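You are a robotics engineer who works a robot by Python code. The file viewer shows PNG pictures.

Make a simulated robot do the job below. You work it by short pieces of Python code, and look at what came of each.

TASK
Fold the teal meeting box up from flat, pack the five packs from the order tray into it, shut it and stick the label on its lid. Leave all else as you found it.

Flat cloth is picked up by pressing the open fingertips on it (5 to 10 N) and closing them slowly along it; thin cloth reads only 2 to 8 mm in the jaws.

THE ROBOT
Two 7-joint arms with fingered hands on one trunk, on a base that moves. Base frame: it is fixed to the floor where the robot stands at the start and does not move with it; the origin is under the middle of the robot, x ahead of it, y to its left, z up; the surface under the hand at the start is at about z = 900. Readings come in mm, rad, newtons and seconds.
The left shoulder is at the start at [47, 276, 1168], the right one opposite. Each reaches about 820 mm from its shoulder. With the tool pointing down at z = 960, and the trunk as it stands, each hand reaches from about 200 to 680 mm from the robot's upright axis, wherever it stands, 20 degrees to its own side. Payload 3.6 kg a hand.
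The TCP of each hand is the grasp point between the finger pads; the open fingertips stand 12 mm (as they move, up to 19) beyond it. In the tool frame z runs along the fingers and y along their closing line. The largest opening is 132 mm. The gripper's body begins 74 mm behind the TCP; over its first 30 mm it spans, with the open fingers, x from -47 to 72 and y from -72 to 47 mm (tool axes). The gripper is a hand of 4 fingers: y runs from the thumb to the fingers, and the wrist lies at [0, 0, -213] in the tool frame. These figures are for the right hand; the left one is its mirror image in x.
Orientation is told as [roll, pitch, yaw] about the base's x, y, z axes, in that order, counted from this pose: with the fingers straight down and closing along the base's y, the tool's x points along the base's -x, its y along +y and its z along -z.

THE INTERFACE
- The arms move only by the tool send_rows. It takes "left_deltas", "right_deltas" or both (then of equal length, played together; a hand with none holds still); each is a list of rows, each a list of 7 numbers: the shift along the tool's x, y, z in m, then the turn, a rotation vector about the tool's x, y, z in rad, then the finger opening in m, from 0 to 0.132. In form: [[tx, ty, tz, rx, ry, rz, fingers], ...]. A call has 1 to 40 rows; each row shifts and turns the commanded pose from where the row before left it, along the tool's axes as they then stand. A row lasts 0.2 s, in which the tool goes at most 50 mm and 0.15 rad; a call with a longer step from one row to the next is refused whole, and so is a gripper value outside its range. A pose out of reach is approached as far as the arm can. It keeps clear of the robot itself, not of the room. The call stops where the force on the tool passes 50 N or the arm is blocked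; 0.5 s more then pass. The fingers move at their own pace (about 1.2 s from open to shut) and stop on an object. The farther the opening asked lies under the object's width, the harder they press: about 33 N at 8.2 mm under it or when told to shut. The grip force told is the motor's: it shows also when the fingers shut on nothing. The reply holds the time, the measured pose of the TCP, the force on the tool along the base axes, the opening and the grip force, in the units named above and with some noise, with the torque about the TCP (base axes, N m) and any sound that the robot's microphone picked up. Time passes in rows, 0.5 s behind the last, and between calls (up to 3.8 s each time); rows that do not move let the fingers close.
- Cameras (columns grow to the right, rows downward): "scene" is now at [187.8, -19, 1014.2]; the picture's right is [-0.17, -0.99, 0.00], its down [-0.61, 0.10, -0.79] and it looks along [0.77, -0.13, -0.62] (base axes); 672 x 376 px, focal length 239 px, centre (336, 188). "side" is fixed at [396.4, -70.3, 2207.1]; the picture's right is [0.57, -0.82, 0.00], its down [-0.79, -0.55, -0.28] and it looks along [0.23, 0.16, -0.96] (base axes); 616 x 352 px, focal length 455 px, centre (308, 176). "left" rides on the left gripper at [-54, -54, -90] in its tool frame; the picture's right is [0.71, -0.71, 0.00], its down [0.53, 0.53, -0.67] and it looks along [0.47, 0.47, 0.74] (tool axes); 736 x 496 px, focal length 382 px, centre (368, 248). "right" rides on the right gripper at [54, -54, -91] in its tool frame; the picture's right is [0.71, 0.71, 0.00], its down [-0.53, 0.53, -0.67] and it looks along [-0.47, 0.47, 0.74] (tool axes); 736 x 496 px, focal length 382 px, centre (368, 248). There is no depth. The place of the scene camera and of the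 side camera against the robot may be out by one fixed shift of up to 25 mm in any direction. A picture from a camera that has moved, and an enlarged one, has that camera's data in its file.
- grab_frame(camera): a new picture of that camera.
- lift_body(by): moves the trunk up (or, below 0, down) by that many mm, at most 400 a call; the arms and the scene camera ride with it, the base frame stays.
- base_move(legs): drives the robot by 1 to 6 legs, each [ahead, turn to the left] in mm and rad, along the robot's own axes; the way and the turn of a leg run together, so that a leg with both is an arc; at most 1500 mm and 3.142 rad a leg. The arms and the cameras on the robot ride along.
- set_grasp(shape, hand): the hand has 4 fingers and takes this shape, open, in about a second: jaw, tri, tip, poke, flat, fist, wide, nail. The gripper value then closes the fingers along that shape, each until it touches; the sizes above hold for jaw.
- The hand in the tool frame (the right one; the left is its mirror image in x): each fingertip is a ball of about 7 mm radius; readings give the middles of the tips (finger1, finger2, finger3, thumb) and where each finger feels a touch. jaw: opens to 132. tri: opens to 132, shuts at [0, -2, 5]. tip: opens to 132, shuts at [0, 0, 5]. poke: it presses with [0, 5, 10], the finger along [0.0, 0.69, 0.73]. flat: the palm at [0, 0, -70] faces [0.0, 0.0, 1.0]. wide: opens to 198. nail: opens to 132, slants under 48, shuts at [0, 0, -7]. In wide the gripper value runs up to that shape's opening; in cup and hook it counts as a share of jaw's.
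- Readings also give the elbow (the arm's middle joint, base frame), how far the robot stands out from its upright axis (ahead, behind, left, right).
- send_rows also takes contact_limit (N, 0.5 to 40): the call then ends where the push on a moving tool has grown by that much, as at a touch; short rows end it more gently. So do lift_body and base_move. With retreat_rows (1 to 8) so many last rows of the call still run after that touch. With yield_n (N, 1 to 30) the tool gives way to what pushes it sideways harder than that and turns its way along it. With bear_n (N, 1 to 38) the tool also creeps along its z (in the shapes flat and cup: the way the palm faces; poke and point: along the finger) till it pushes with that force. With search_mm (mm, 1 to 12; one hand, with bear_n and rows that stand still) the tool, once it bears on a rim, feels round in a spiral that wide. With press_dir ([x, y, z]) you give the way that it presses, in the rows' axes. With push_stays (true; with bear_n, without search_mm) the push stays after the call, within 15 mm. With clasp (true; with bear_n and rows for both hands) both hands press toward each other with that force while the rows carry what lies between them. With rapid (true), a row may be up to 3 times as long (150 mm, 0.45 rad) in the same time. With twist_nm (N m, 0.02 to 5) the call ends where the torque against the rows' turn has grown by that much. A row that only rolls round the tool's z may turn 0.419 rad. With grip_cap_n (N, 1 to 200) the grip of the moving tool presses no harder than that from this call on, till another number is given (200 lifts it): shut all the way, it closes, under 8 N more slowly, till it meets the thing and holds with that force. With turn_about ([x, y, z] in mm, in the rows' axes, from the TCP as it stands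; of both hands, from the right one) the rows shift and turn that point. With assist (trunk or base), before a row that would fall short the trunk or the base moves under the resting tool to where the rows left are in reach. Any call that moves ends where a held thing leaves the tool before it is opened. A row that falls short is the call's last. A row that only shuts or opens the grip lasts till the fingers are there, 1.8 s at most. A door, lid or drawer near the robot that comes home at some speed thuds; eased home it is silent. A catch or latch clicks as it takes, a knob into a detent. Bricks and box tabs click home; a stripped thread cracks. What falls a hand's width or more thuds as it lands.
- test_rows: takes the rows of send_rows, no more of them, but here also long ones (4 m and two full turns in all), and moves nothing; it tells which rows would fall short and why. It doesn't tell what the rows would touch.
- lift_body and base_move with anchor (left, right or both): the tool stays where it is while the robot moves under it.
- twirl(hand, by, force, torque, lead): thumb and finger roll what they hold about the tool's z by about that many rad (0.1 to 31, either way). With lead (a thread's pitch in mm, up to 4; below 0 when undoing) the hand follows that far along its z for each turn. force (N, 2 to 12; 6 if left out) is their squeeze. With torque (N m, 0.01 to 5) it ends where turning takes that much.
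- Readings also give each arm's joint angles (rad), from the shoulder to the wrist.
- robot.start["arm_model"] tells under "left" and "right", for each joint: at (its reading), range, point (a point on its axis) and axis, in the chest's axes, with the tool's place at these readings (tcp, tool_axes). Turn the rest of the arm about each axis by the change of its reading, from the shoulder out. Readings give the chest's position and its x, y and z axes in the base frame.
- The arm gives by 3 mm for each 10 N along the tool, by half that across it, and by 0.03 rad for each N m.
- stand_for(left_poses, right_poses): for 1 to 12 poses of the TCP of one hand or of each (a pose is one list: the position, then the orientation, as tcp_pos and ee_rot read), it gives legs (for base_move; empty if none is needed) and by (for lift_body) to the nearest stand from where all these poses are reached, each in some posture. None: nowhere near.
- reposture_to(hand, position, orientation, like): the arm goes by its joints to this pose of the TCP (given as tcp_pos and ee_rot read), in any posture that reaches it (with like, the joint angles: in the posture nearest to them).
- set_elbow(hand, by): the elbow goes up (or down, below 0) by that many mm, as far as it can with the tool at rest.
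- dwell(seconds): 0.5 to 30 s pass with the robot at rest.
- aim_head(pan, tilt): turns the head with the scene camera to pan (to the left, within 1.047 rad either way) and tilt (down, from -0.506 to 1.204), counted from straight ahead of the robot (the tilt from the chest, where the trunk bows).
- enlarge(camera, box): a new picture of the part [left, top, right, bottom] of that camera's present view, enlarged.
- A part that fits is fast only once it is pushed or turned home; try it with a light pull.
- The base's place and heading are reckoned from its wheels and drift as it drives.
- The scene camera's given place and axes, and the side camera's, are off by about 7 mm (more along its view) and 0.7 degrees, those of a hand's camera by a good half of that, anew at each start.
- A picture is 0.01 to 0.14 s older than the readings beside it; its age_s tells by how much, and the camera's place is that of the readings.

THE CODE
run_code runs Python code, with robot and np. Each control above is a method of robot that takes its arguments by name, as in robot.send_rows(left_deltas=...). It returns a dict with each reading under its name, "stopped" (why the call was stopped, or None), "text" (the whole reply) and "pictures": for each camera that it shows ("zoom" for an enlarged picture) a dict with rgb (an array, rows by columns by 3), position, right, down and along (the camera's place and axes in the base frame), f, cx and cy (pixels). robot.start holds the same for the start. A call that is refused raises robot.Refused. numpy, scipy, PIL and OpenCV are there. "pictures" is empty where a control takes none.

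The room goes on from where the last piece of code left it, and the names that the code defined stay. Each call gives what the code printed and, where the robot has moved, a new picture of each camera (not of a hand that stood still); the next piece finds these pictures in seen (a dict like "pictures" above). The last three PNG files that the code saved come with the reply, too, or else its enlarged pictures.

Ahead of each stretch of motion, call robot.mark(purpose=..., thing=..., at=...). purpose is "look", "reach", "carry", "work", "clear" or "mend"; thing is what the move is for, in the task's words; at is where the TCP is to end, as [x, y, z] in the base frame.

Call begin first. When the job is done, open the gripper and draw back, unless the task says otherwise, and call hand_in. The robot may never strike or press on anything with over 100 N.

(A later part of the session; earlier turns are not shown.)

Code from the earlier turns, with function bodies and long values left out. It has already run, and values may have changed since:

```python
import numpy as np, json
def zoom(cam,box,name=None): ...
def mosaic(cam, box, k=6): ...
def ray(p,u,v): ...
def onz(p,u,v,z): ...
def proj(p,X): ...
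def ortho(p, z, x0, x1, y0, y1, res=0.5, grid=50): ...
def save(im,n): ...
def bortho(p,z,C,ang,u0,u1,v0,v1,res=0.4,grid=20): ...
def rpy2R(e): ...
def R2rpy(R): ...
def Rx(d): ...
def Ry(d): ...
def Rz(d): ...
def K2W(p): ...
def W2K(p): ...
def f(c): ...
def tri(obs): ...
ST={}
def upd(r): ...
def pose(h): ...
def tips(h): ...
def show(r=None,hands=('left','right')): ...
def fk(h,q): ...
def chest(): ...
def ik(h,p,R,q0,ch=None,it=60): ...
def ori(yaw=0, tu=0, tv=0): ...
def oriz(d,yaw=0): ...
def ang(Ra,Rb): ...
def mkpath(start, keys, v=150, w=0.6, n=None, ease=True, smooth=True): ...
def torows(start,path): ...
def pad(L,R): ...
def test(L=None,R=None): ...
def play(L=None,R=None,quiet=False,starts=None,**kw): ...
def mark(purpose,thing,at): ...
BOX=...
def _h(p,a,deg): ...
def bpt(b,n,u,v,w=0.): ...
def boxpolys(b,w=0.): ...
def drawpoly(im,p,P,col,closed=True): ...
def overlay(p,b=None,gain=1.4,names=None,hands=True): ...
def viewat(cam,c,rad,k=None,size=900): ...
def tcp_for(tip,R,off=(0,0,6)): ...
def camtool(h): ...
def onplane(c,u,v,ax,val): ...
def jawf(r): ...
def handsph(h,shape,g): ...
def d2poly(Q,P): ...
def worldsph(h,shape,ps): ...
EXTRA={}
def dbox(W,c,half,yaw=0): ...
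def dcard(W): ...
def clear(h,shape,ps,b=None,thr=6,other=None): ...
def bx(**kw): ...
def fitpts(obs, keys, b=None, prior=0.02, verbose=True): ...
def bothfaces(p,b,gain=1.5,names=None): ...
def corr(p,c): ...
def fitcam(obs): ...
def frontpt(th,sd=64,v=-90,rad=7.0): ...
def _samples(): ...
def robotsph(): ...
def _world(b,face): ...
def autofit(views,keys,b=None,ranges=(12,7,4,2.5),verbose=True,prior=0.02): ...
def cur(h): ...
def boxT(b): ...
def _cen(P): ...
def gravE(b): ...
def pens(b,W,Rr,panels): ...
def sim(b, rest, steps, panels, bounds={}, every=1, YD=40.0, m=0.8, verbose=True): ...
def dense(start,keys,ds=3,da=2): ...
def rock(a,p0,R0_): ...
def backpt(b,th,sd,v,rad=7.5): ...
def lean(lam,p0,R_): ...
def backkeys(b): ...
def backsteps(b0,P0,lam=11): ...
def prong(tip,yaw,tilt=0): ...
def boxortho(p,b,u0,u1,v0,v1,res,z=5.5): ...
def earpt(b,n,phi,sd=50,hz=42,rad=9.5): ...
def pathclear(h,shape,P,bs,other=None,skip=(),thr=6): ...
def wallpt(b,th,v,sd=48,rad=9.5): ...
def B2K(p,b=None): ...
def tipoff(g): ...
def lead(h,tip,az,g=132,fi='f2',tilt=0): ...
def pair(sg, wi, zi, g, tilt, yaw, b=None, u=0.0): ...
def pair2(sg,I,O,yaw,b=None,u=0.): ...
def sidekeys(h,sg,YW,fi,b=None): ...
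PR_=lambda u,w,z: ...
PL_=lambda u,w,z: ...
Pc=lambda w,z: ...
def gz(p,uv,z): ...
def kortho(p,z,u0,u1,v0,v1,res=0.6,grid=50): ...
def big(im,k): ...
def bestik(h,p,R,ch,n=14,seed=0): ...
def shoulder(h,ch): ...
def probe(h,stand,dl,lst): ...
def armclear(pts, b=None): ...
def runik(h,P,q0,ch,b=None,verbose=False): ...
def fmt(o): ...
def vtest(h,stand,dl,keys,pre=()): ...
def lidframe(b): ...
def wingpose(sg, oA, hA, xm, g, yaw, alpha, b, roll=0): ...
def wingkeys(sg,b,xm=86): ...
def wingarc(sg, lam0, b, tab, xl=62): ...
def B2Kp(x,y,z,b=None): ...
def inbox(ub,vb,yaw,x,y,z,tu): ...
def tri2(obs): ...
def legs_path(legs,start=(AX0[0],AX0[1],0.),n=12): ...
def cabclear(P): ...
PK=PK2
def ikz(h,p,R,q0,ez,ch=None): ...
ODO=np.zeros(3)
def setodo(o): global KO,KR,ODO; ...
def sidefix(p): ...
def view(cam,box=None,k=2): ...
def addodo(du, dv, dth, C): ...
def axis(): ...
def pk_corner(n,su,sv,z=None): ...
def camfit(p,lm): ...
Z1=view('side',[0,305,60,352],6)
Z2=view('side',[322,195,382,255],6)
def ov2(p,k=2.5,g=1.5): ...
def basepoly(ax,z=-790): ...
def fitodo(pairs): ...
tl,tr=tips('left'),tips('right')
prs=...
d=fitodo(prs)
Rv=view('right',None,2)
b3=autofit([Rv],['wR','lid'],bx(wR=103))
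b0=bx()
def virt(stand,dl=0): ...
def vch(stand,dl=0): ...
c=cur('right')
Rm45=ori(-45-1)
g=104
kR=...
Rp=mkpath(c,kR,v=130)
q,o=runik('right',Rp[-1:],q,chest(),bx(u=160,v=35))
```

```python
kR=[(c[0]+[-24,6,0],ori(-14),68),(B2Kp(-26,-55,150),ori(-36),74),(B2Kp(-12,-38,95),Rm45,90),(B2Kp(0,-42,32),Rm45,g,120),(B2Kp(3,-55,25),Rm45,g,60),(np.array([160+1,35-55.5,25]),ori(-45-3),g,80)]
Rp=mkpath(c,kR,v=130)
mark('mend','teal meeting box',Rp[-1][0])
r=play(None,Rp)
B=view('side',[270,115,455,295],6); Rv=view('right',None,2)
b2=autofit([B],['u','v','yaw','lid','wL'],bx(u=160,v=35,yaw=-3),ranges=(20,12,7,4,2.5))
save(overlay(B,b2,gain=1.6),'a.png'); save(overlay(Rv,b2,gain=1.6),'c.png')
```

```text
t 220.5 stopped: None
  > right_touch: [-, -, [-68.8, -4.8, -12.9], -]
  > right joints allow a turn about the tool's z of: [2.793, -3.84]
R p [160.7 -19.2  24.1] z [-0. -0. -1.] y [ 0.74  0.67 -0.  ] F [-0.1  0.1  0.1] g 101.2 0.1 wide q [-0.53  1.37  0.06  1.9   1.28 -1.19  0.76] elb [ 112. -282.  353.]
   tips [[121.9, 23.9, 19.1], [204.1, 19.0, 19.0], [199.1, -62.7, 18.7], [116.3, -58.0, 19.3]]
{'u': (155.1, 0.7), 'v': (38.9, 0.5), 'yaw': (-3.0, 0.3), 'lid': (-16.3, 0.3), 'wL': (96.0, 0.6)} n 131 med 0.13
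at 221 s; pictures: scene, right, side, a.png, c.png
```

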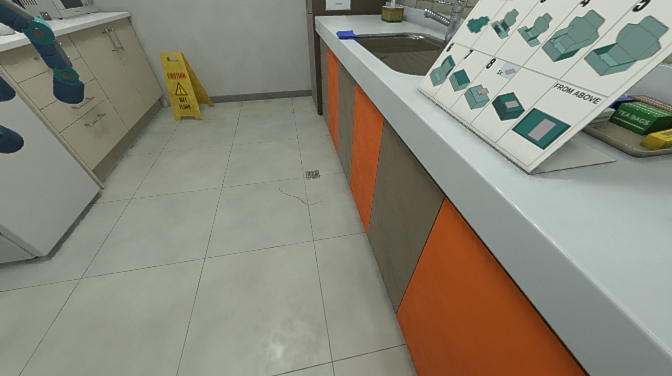

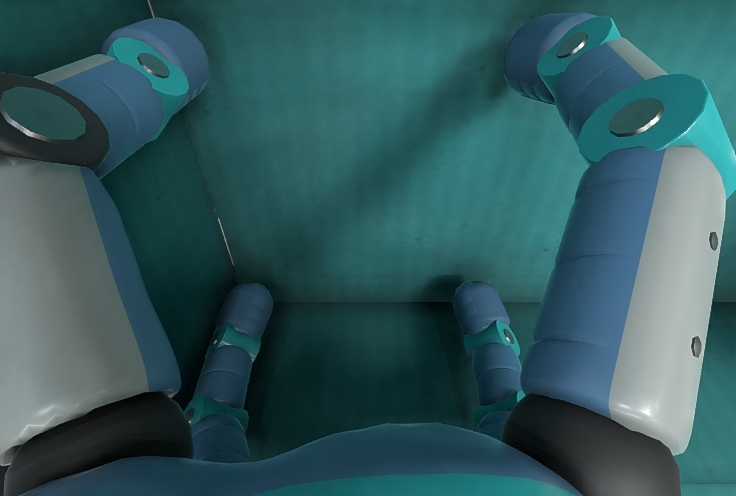

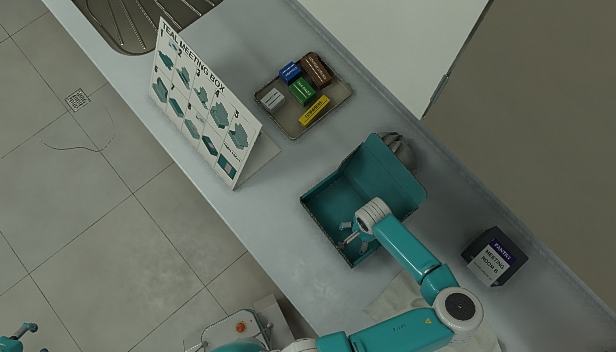

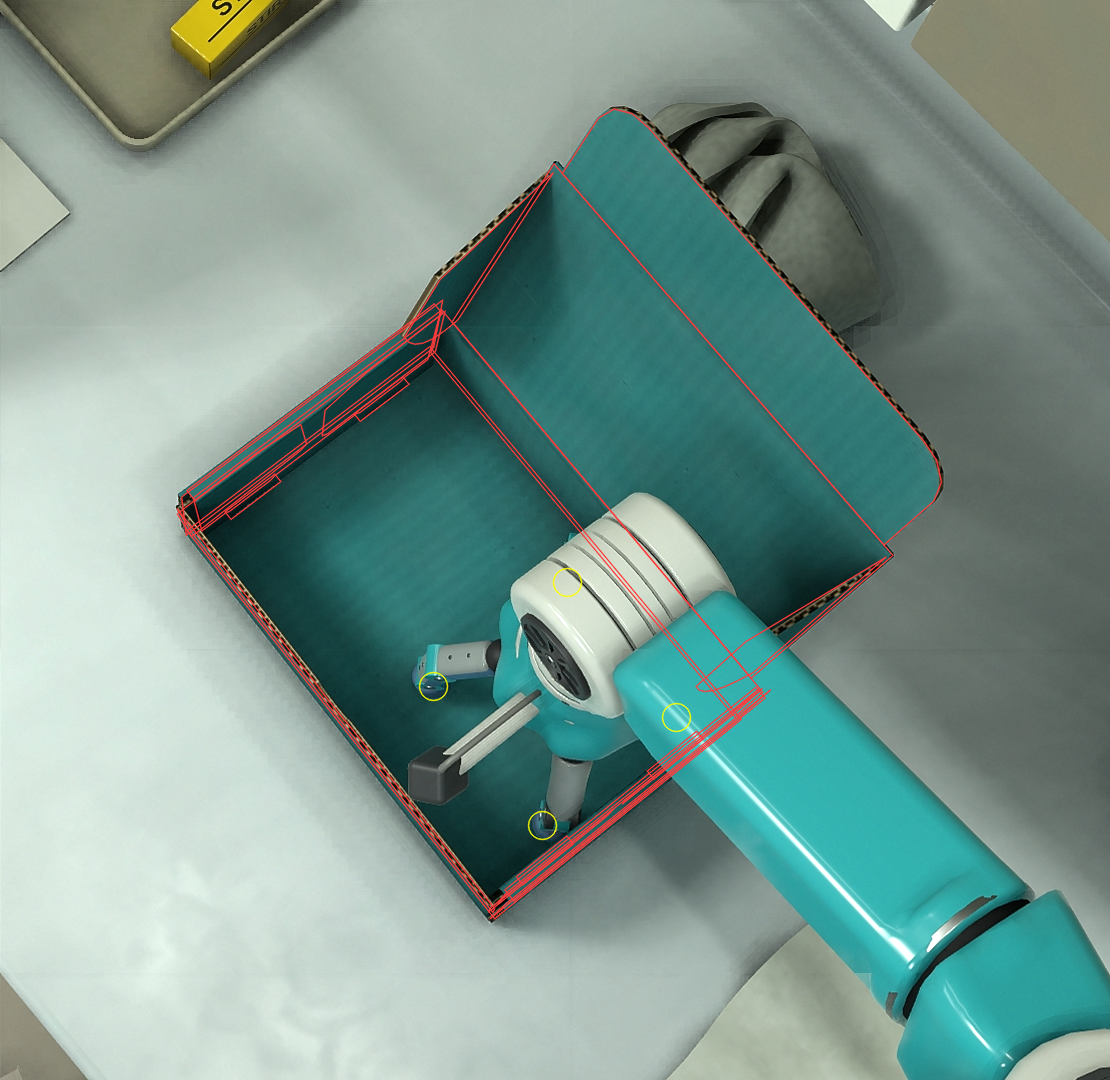

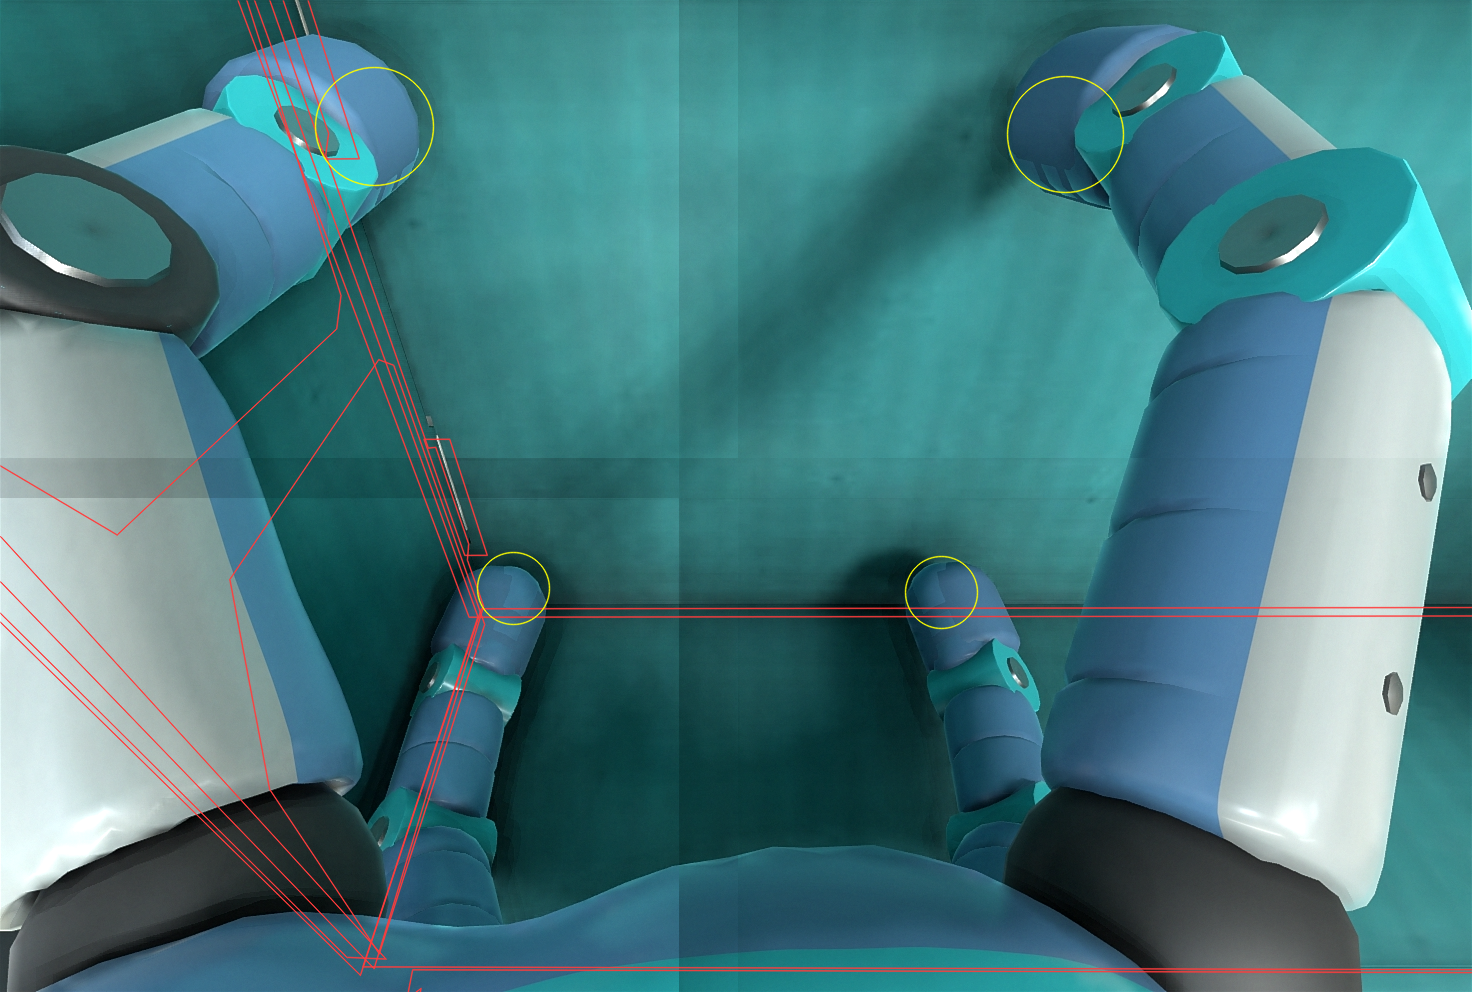

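```python
BOX.update(b2); b0=bx(); c=cur('right')
kR=[(c[0]+[-3,14,8],c[1],90,80),(B2Kp(-12,-20,85),ori(-40),74),(np.array([132,50,122.]),ori(-20),70)]
Rp=mkpath(c,kR,v=140); print([(i,clear('right','wide',a,b0,thr=6)) for i,a in enumerate(Rp) if clear('right','wide',a,b0,thr=6)], clear('right','wide',Rp[-1],b0,thr=35))
mark('reach','sugar pack',Rp[-1][0]); r=play(None,Rp)
ax=axis(); legs=[[0,0.2],[110,0],[180,-0.28]]; P=legs_path(legs,tuple(ax)); print(ax,P[-1].round(1),cabclear(P).min().round(1))
P=legs_path(legs,(ax[0],ax[1],ax[2]-1.2)); print(P[-1].round(1),cabclear(P).min().round(1))
```

```text
[] []
t 222.5 stopped: None
  > right joints allow a turn about the tool's z of: [2.618, -3.316]
R p [131.4  48.7 120.8] z [-0.  0. -1.] y [0.34 0.94 0.  ] F [ 0.6  0.4 -0.1] g 69.9 0.1 wide q [-0.32  1.56  0.08  2.01  1.47 -1.37  0.46] elb [ 134. -236.  398.]
   tips [[93.0, 62.7, 115.8], [145.5, 87.0, 116.0], [170.9, 35.5, 116.0], [117.7, 9.6, 115.8]]
[-448.18 -100.85   76.18] [-411.3  185.5   71.6] 34.7
[-405.3  184.7   70.4] 25.3
at 223 s; pictures: scene, right, side
```

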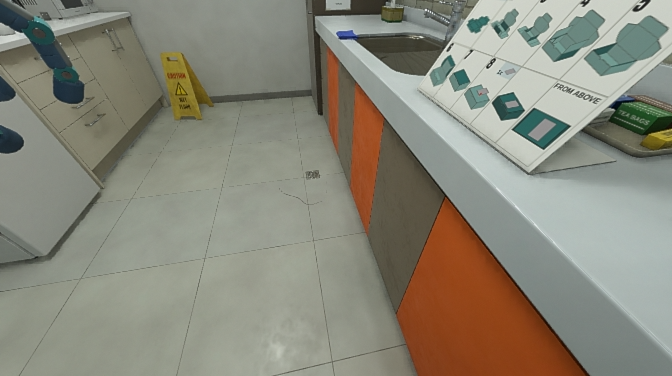

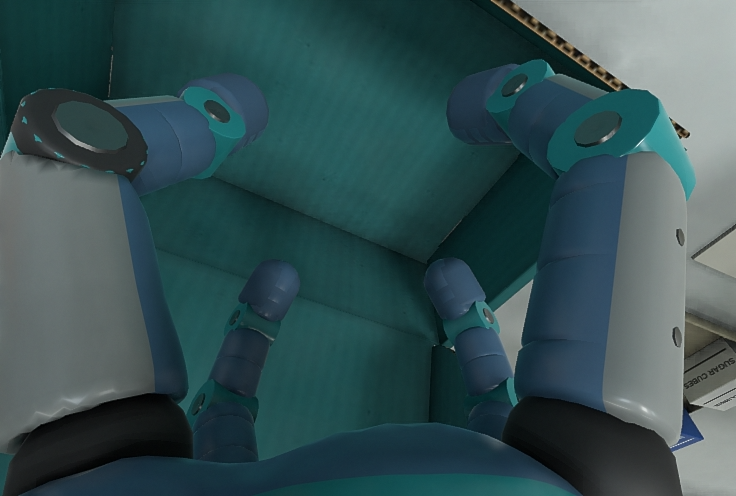

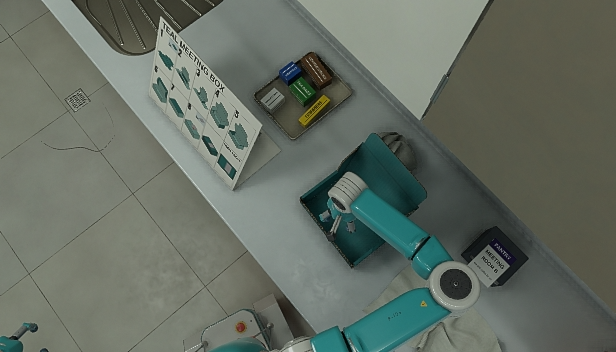

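```python
S0_=robot.grab_frame(camera='scene')['pictures']['scene']
fr=[W2K(onz(S0_,u_,v_,0)).round(0) for u_,v_ in[(40,258),(102,188),(0,263)]]; print(fr)
if max(f[0] for f in fr)<-1120:
    mark('reach','sugar pack',[131,49,121])
    r=robot.base_move(legs=[[0,0.17],[110,0],[182,-0.25]],anchor='right'); show(r); print(axis(),r['stands out'])
```

```text
[array([-1881.,  1116.,  -900.]), array([-1858.,  1712.,  -900.]), array([-2072.,  1121.,  -900.])]
t 230.7 stopped: None
L p [-575.2  589.6  186.1] z [ 0.06  0.17 -0.98] y [ 0.45 -0.89 -0.13] F [ 0.  -0.1 -0.6] g 66.4 0.0 wide q [ 1.02  1.37 -1.    2.45 -1.77  1.47  2.09] elb [-878.  536.  411.]
   tips [[-610.6, 572.8, 175.4], [-557.9, 556.4, 175.8], [-539.5, 607.4, 186.0], [-592.7, 625.8, 186.3]]
R p [130.6  46.3 122.4] z [-0. -0. -1.] y [ 0.34  0.94 -0.  ] F [ 0.4 -0.5 -0.1] g 70.0 0.0 wide q [-1.17  0.78  0.93  2.33  1.3  -1.58 -0.18] elb [ -35. -189.  343.]
   tips [[92.2, 60.2, 117.5], [144.7, 85.7, 117.1], [170.1, 33.2, 117.5], [116.9, 7.1, 117.5]]
[-409.5   185.34   71.94] [383.0, 301.0, 614.0, 625.0]
at 231 s; pictures: scene, left, side
```

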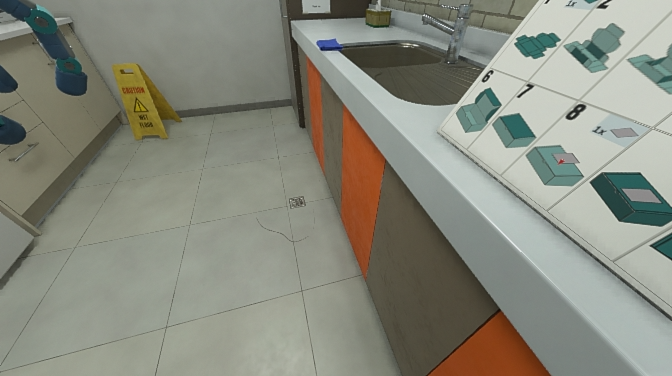

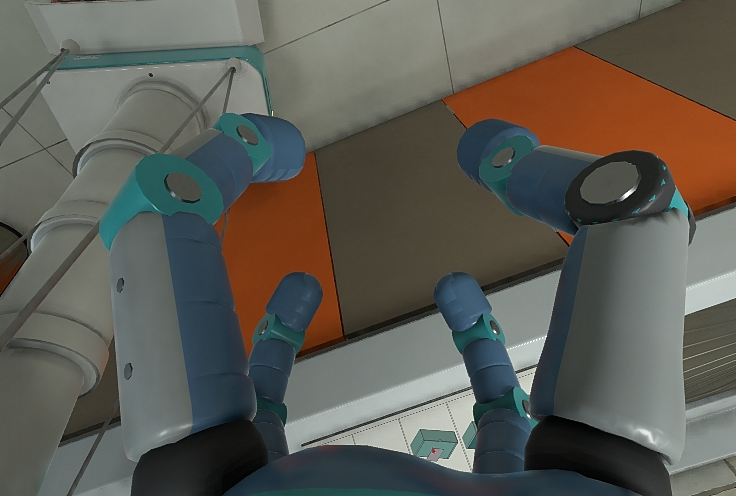

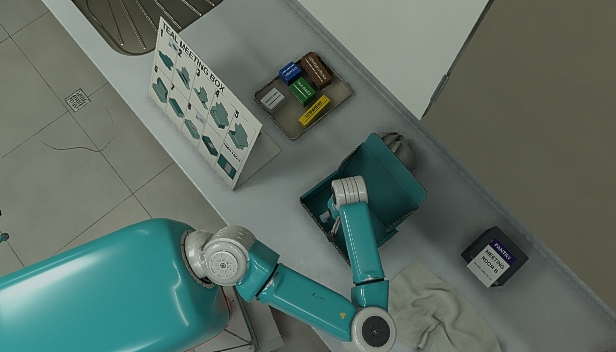

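```python
B=view('side',[285,120,440,280],6); Rv=view('right',None,2)
b2=autofit([B],['u','v','yaw','lid','wL'],bx()); BOX.update(b2)
b3=autofit([Rv],['u','v','yaw'],bx())
save(overlay(B,b2,gain=1.6),'a.png'); save(overlay(Rv,b3,gain=1.9),'b.png')
Z=view('scene',[380,40,672,376],3); save(Z['rgb'],'c.png')
```

```text
{'u': (152.5, 1.6), 'v': (39.0, 0.5), 'yaw': (-3.0, 0.3), 'lid': (-17.1, 0.5), 'wL': (96.4, 0.7)} n 121 med 0.23
{'u': (154.6, 1.9), 'v': (36.6, 0.9), 'yaw': (-3.4, 1.0)} n 33 med 0.99
at 231 s; pictures: a.png, b.png, c.png
```

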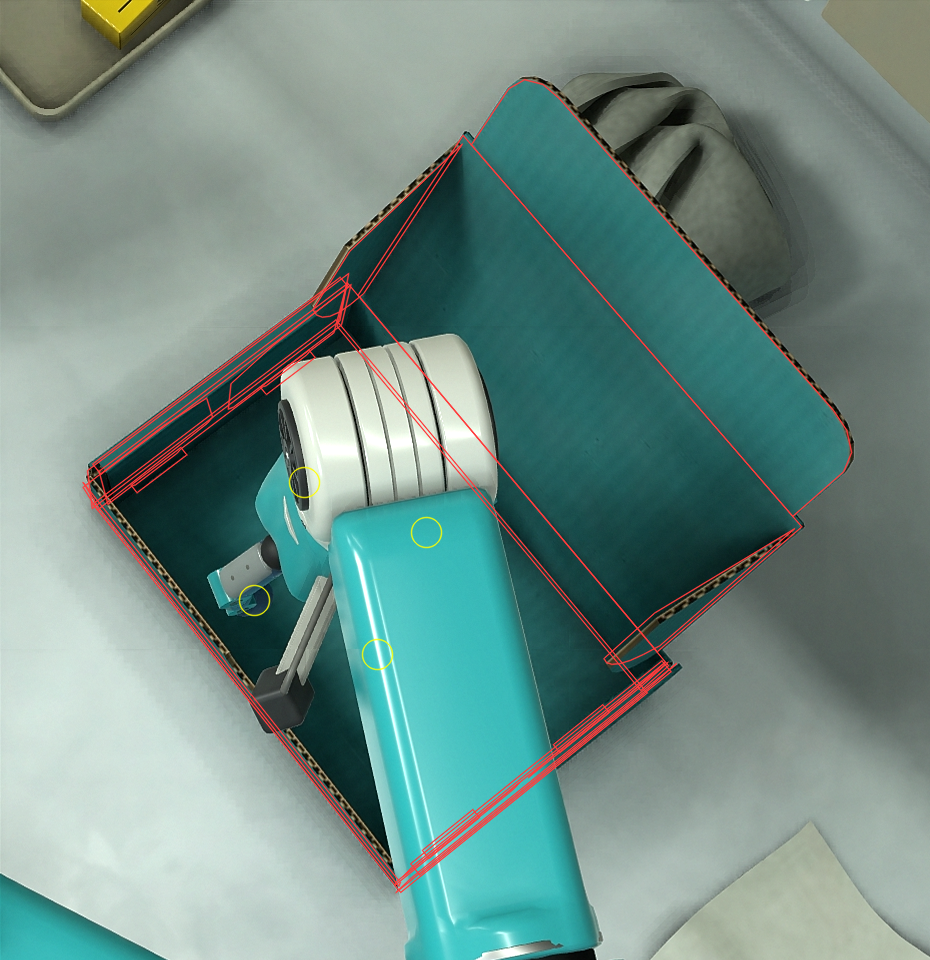

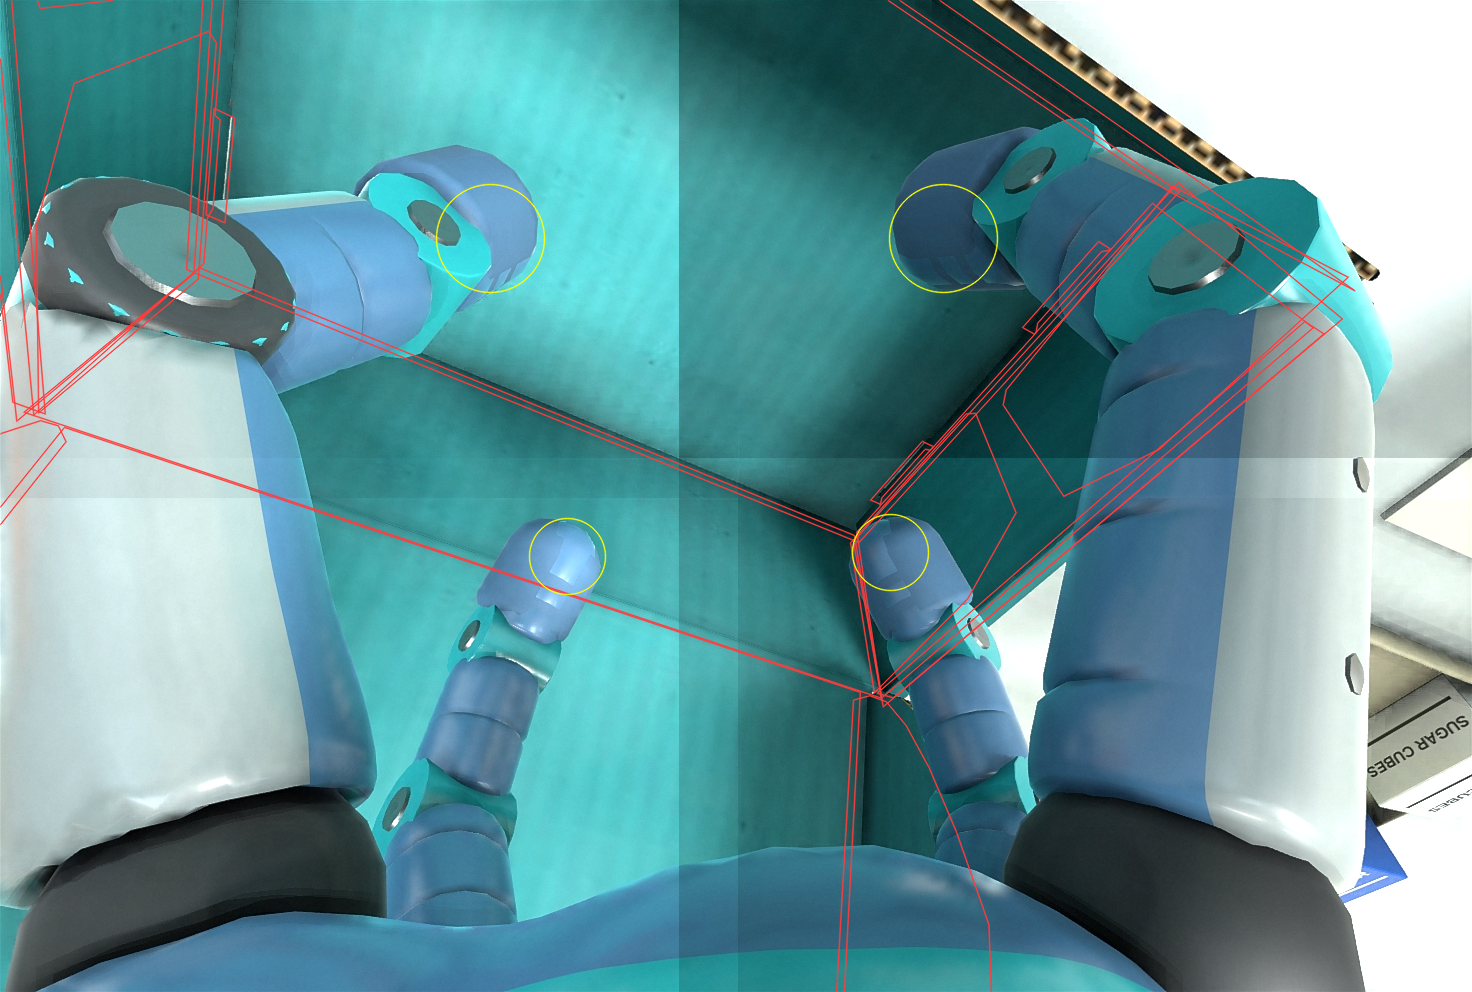

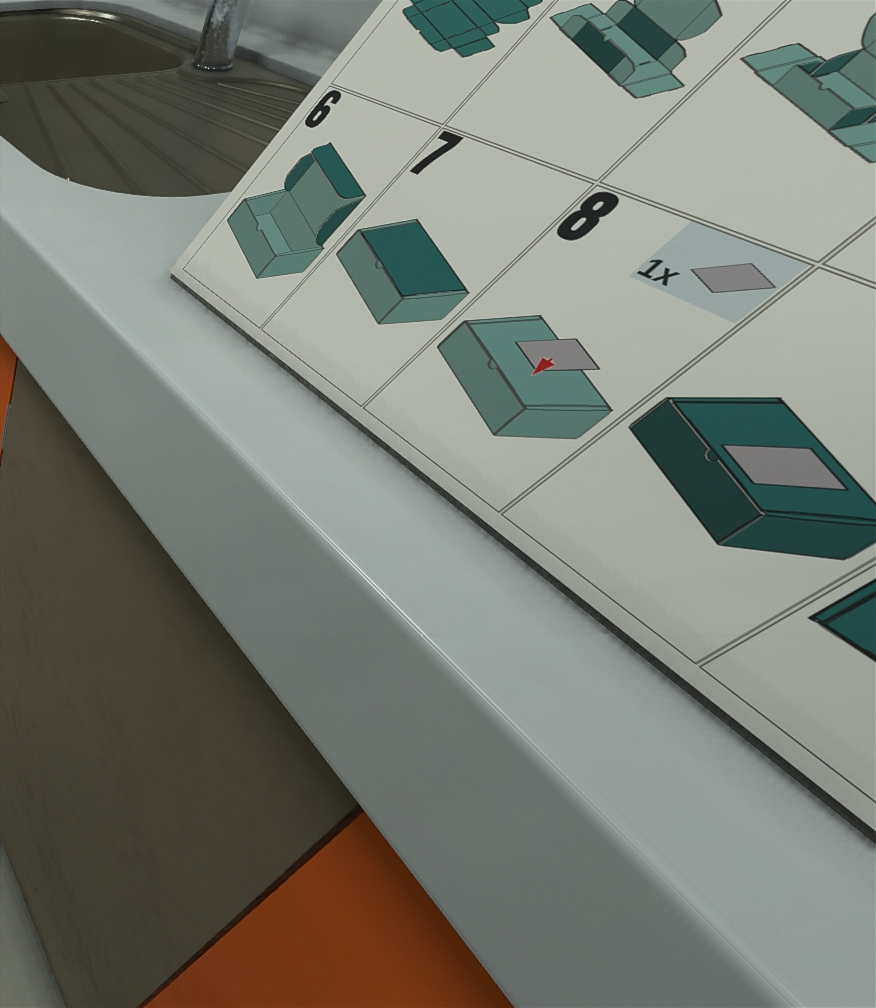

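```python
BOX.update(u=154.5,v=38.0,lid=-16.6); b0=bx(); c=cur('right')
def packbox(n): k=PK[n]; return (k['c']*[1,1,0]+[0,0,(k['c'][2]+3.5)/2],(k['a']/2,k['b']/2,(k['c'][2]-3.5)/2),k['ang'])
EXTRA.clear(); EXTRA.update({n:packbox(n) for n in PK}); EXTRA['greycloth']=((375,90,35),(80,75,35),0)
k=PK['sugar']; Rs=ori(k['ang'])
kR=[(np.array([122,135,122.]),ori(-15),70),(np.array([160,230,120.]),ori(-8),70),(np.array([215,340,110.]),ori(0),72),(k['c']*[1,1,0]+[0,-6,84],Rs,74)]
Rp=mkpath(c,kR,v=190); print(len(Rp))
for i,a in enumerate(Rp):
    cl=clear('right','wide',a,b0,thr=20)
    if cl: print(i,a[0].round(0),cl)
q,o=runik('right',Rp,ST['right_joint angles'],chest(),b0,verbose=True); print(fmt(o)); test(None,Rp);
```

```text
13
2 [122. 136. 122.] [('f3m', 'wL', 12.4)]
3 [130. 170. 122.] [('f3m', 'wL', 12.6)]
5 [163. 236. 120.] [('f2m', 'CARD', 12.4)]
6 [181. 269. 118.] [('f2d', 'CARD', -9.8), ('palm', 'CARD', 12.4)]
7 [200. 300. 115.] [('f1m', 'CARD', -1.9), ('f2T', 'CARD', -5.3), ('palm', 'CARD', 9.3)]
8 [213. 333. 111.] [('f1d', 'CARD', -30.1), ('f2T', 'CARD', 3.2), ('palm', 'CARD', 13.4)]
9 [220. 366. 106.] [('f1T', 'CARD', -31.7), ('f2T', 'CARD', 5.4), ('thT', 'CARD', 7.0), ('palm', 'CARD', 16.8), ('cam', 'CARD', -2.2)]
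10 [225. 401.  98.] [('f1T', 'CARD', -30.9), ('f2T', 'CARD', 5.3), ('thT', 'CARD', 9.0), ('palm', 'CARD', 17.7), ('cam', 'CARD', -4.5)]
11 [228. 437.  89.] [('f1T', 'CARD', -32.9), ('f2T', 'CARD', 2.4), ('thT', 'CARD', 8.3), ('palm', 'CARD', 16.0), ('cam', 'CARD', -4.8)]
12 [229. 455.  84.] [('f1T', 'CARD', -35.1), ('f2T', 'CARD', -0.2), ('thT', 'CARD', 6.8), ('palm', 'CARD', 14.0), ('cam', 'CARD', -6.1)]
[126.  65. 122.] [-1.13  0.81  0.89  2.36  1.29 -1.59 -0.12] [ -24. -182.  339.] 0.0 223 118
[123. 101. 122.] [-1.05  0.9   0.83  2.38  1.28 -1.61 -0.02] [   8. -165.  332.] 0.0 188 108
[122. 136. 122.] [-0.95  1.    0.75  2.38  1.28 -1.62  0.07] [  41. -142.  328.] 0.0 156 105
[130. 170. 122.] [-0.84  1.1   0.66  2.33  1.29 -1.62  0.11] [  73. -113.  328.] 0.0 127 101
[147. 204. 121.] [-0.71  1.2   0.56  2.24  1.32 -1.61  0.11] [101. -82. 331.] 0.0 105 93
[163. 236. 120.] [-0.57  1.29  0.43  2.15  1.34 -1.58  0.09] [124. -50. 337.] 0.0 89 86
[181. 269. 118.] [-0.4   1.36  0.28  2.03  1.37 -1.55  0.05] [142. -18. 343.] 0.0 82 81
[200. 300. 115.] [-0.2   1.39  0.1   1.91  1.38 -1.54 -0.01] [155.  15. 343.] 0.0 84 76
[213. 333. 111.] [ 0.01  1.37 -0.07  1.8   1.36 -1.55 -0.07] [163.  48. 335.] 0.0 86 69
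[220. 366. 106.] [ 0.19  1.31 -0.2   1.69  1.32 -1.59 -0.11] [166.  82. 320.] 0.0 79 57
[225. 401.  98.] [ 0.34  1.23 -0.29  1.58  1.27 -1.62 -0.16] [164. 118. 307.] 0.0 67 45
[228. 437.  89.] [ 0.48  1.15 -0.38  1.44  1.21 -1.63 -0.22] [159. 156. 296.] 0.0 50 40
[229. 455.  84.] [ 0.54  1.1  -0.41  1.37  1.18 -1.63 -0.25] [155. 175. 292.] 0.0 40 45
{'err': 0.0, 'ea': 0.0, 'marg': 0.02, 'j': 1, 'at': [126.0, 65.0, 122.0], 'card': 40, 'lid': 40, 'ez': 292}
TEST every row is in reach
right fingertips at the last pose, as now bent (base frame): [[769.0, 395.0, 979.0], [815.0, 432.0, 979.0], [851.0, 385.0, 979.0], [804.0, 349.0, 979.0]]
at 231 s; pictures: scene, side
```

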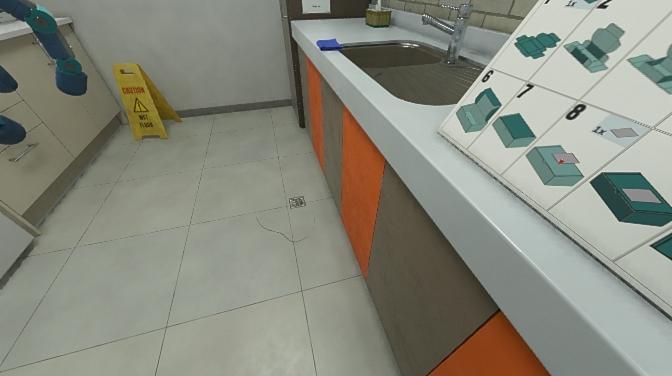

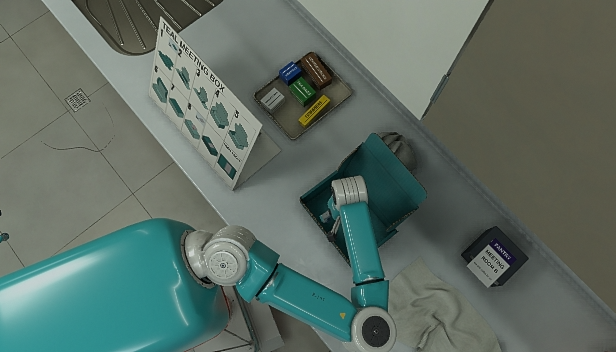

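```python
def dcard(W):
    P=np.array([(-50,0),(98,272),(108,270),(150,0)],float); d=d2poly(W[:,[0,2]],P); dv=np.maximum(np.maximum(322-W[:,1],W[:,1]-745),0)
    return np.hypot(d,dv)
kR=[(np.array([120,135,122.]),ori(-15),70),(np.array([165,225,120.]),ori(-8),70),(np.array([226,330,110.]),ori(0),72),(k['c']*[1,1,0]+[4,-6,84],Rs,74)]
Rp=mkpath(c,kR,v=190); ok=True
for i,a in enumerate(Rp):
    cl=clear('right','wide',a,b0,thr=20)
    if cl: print(i,a[0].round(0),cl); ok&=min(x[2] for x in cl)>5
q,o=runik('right',Rp,ST['right_joint angles'],chest(),b0); print(fmt(o))
if ok:
    mark('reach','sugar pack',k['c']*[1,1,0]+[0,0,30]); r=play(None,Rp)
    def drawpack(im,p,n,col=(255,0,0),k=None):
        k=k or PK[n]; z0=k.get('z0',3.5)
        T=[k['c']+Rz(k['ang'])@np.array([a*k['a']/2,b*k['b']/2,0]) for a,b in[(-1,1),(-1,-1),(1,-1),(1,1)]]; drawpoly(im,p,T,col)
        for t in T: drawpoly(im,p,[t,[t[0],t[1],z0]],col,closed=False)
    def ovp(p,gain=1.4,b=False,names=None):
        im=overlay(p,b,gain=gain)
        for n in (names or PK): drawpack(im,p,n)
        return im
    Rv=view('right',None,2); B=view('side',[240,35,370,175],6); save(ovp(Rv),'a.png'); save(big(ovp(B),1.4),'b.png')
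```

```text
2 [120. 137. 122.] [('f3m', 'wL', 13.5)]
3 [131. 171. 122.] [('f3m', 'wL', 12.7)]
7 [214. 297. 114.] [('f1m', 'CARD', 19.7)]
{'err': 0.0, 'ea': 0.0, 'marg': 0.02, 'j': 1, 'at': [125.0, 65.0, 122.0], 'card': 32, 'lid': 40, 'ez': 292}
t 233.8 stopped: None
  > right joints allow a turn about the tool's z of: [3.491, -2.793]
R p [233.8 455.4  83.6] z [-0.   -0.01 -1.  ] y [-0.09  1.   -0.  ] F [-0.6 -0.1 -0.8] g 73.3 0.2 wide q [ 0.53  1.07 -0.36  1.35  1.14 -1.67 -0.28] elb [154. 177. 283.]
   tips [[191.4, 451.2, 79.0], [229.8, 498.1, 78.5], [276.5, 460.2, 78.5], [238.0, 412.9, 79.0]]
at 234 s; pictures: scene, right, side, a.png, b.png
```

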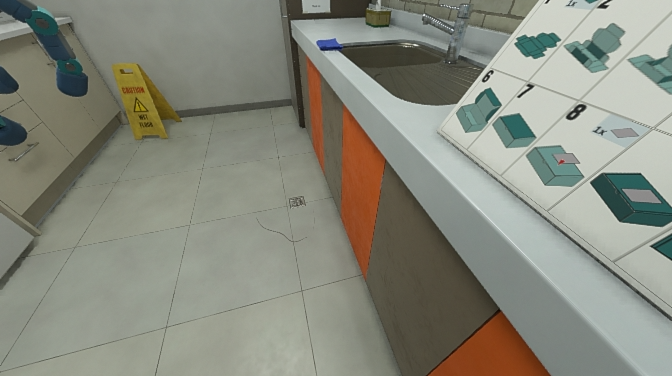

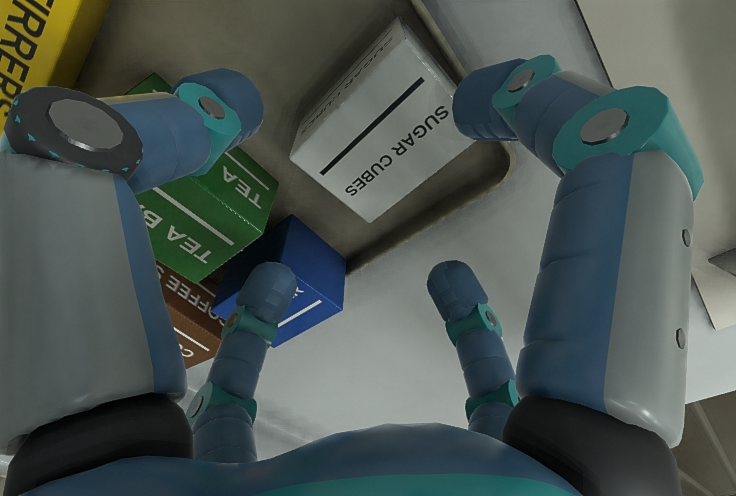

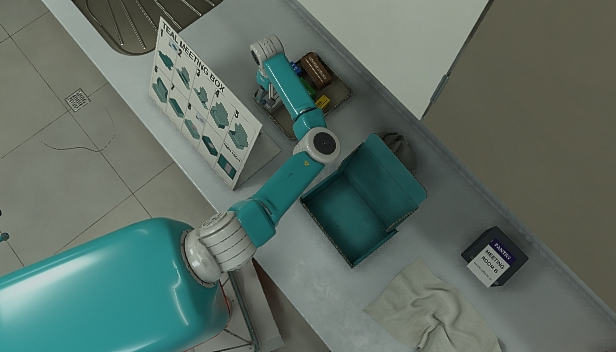

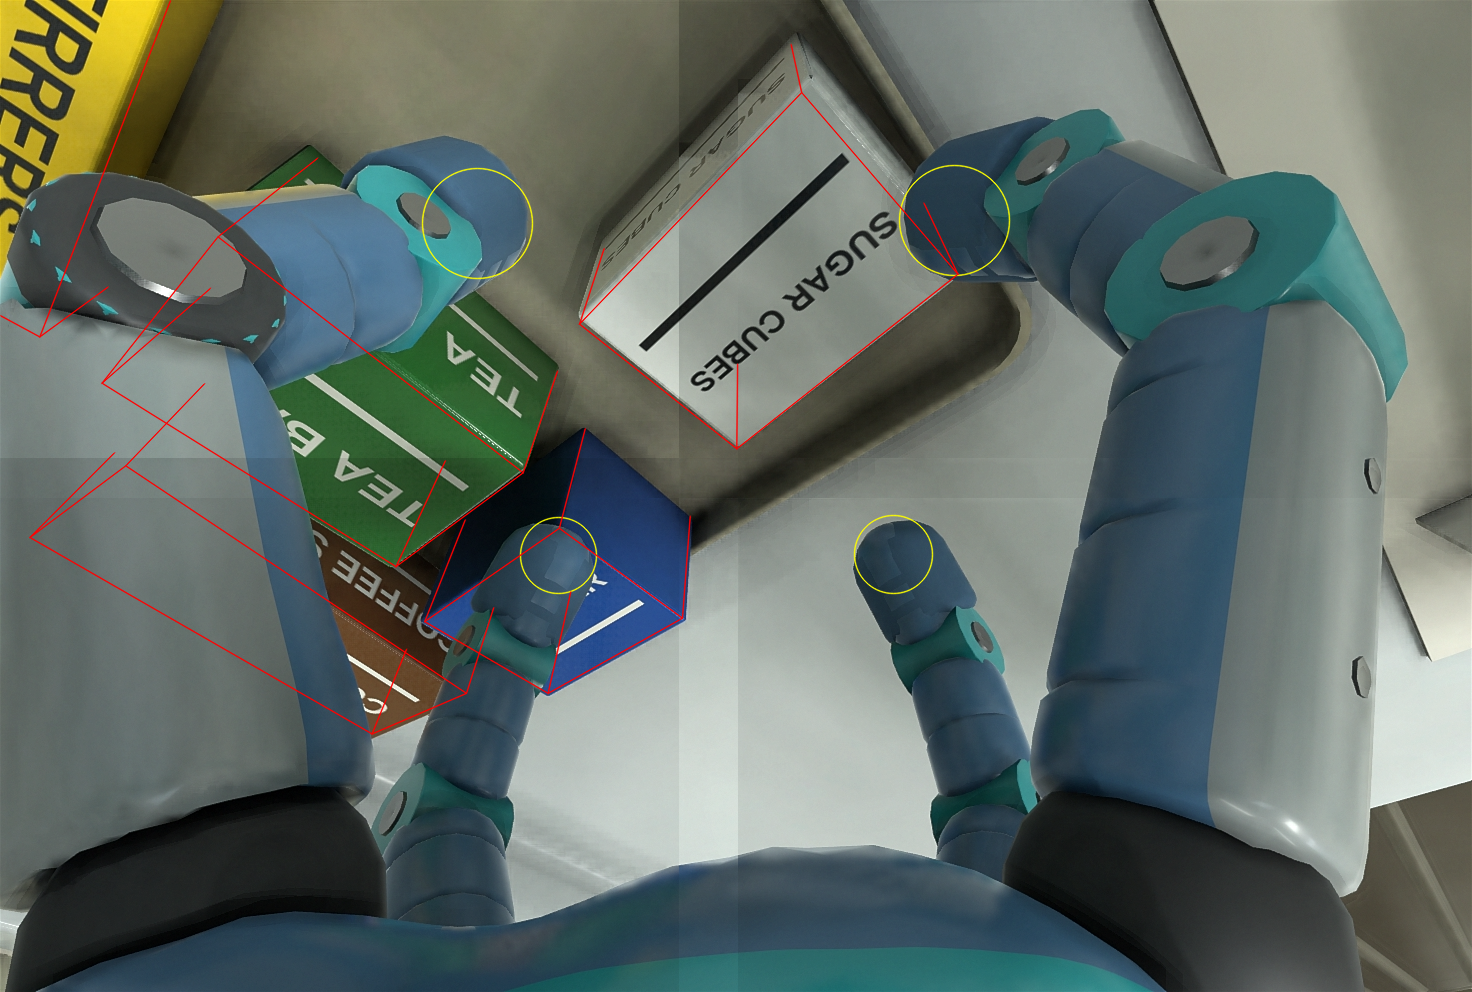

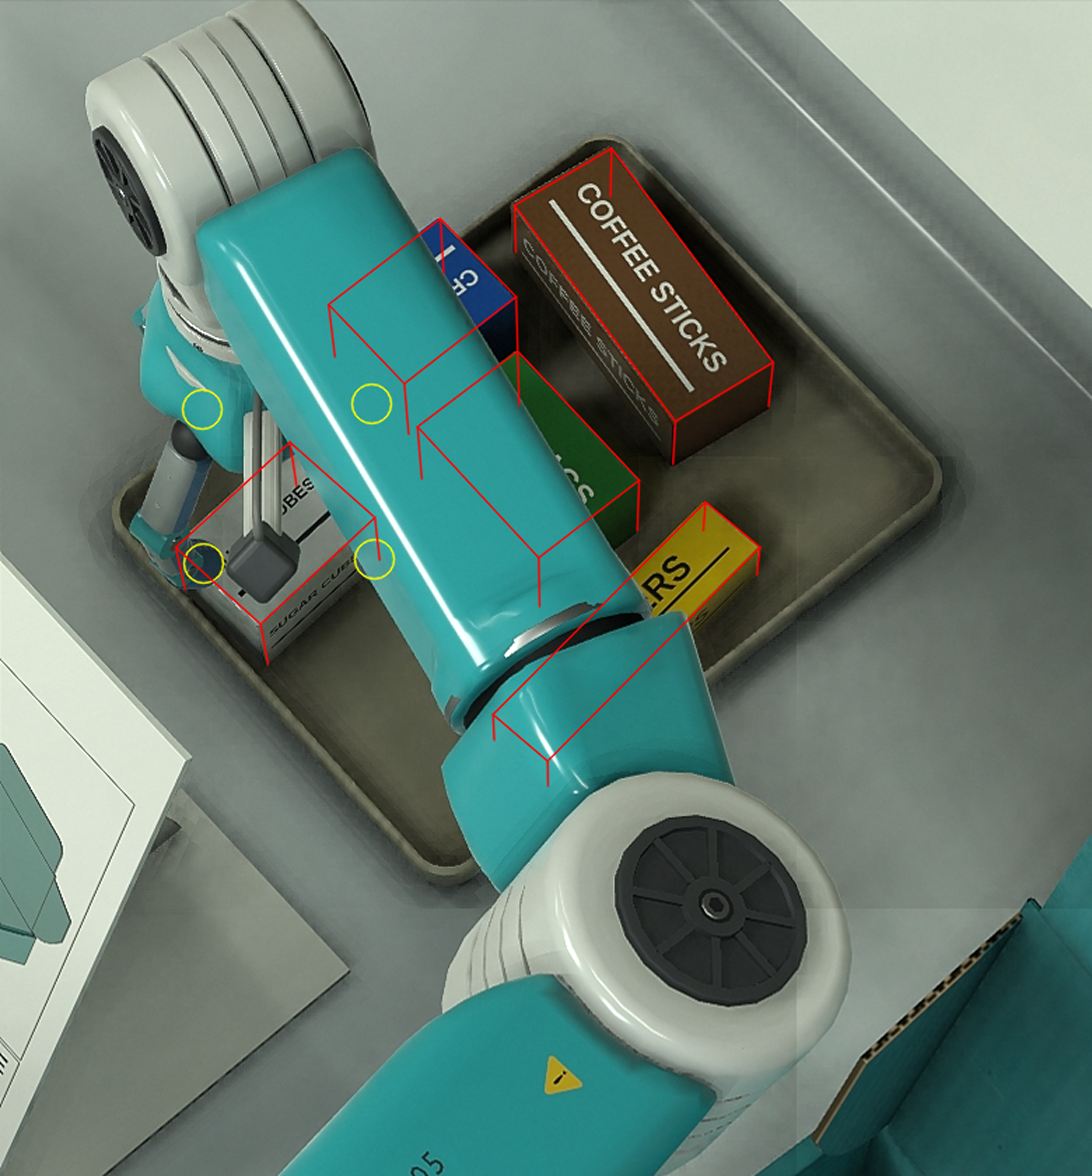

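```python
c=cur('right'); k=PK['sugar']; gp=k['c']*[1,1,0]+[-1.0,0,34]
Rp=mkpath(c,[(gp+[0,0,24],Rs,72),(gp,Rs,72,60)],v=100); EXTRA.pop('sugar',None)
print([clear('right','wide',a,b0,thr=6) for a in Rp])
q,o=runik('right',Rp,ST['right_joint angles'],chest(),b0,verbose=True)
if o['lid']>10 and o['card']>10:
    mark('reach','sugar pack',gp)
    r=play(None,Rp,quiet=True)
    r=play(None,[(gp,Rs,0)]*3,grip_cap_n=10)
    Rv=view('right',None,1.5); save(ovp(Rv),'a.png')
```

```text
[[], [], [], [], []]
[231. 458.  75.] [ 0.53  1.05 -0.37  1.33  1.12 -1.64 -0.29] [149. 181. 280.] 0.0 26 42
[228. 461.  59.] [ 0.52  1.02 -0.38  1.31  1.1  -1.61 -0.29] [146. 183. 273.] 0.0 20 40
[228. 461.  47.] [ 0.52  1.01 -0.39  1.29  1.09 -1.59 -0.3 ] [143. 184. 268.] 0.0 17 39
[228. 461.  38.] [ 0.51  1.   -0.4   1.28  1.08 -1.57 -0.3 ] [141. 185. 265.] 0.0 15 39
[228. 461.  34.] [ 0.51  0.99 -0.4   1.27  1.08 -1.56 -0.31] [141. 185. 263.] 0.0 14 39
t 236.5 stopped: None
  > right_touch: [-, -, [-26.6, 0.3, 5.1], -]
  > right joints allow a turn about the tool's z of: [4.363, -2.793]
R p [228.9 459.9  34.3] z [ 0.    0.01 -1.  ] y [-0.09  1.    0.  ] F [-0.1  0.1  0.3] g 51.0 0.0 wide q [ 0.5   1.   -0.39  1.29  1.08 -1.56 -0.3 ] elb [141. 183. 265.]
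   tips [[190.7, 456.6, 29.4], [226.2, 491.8, 28.9], [261.9, 462.6, 29.1], [231.3, 430.3, 29.9]]
at 237 s; pictures: scene, right, side, a.png
```

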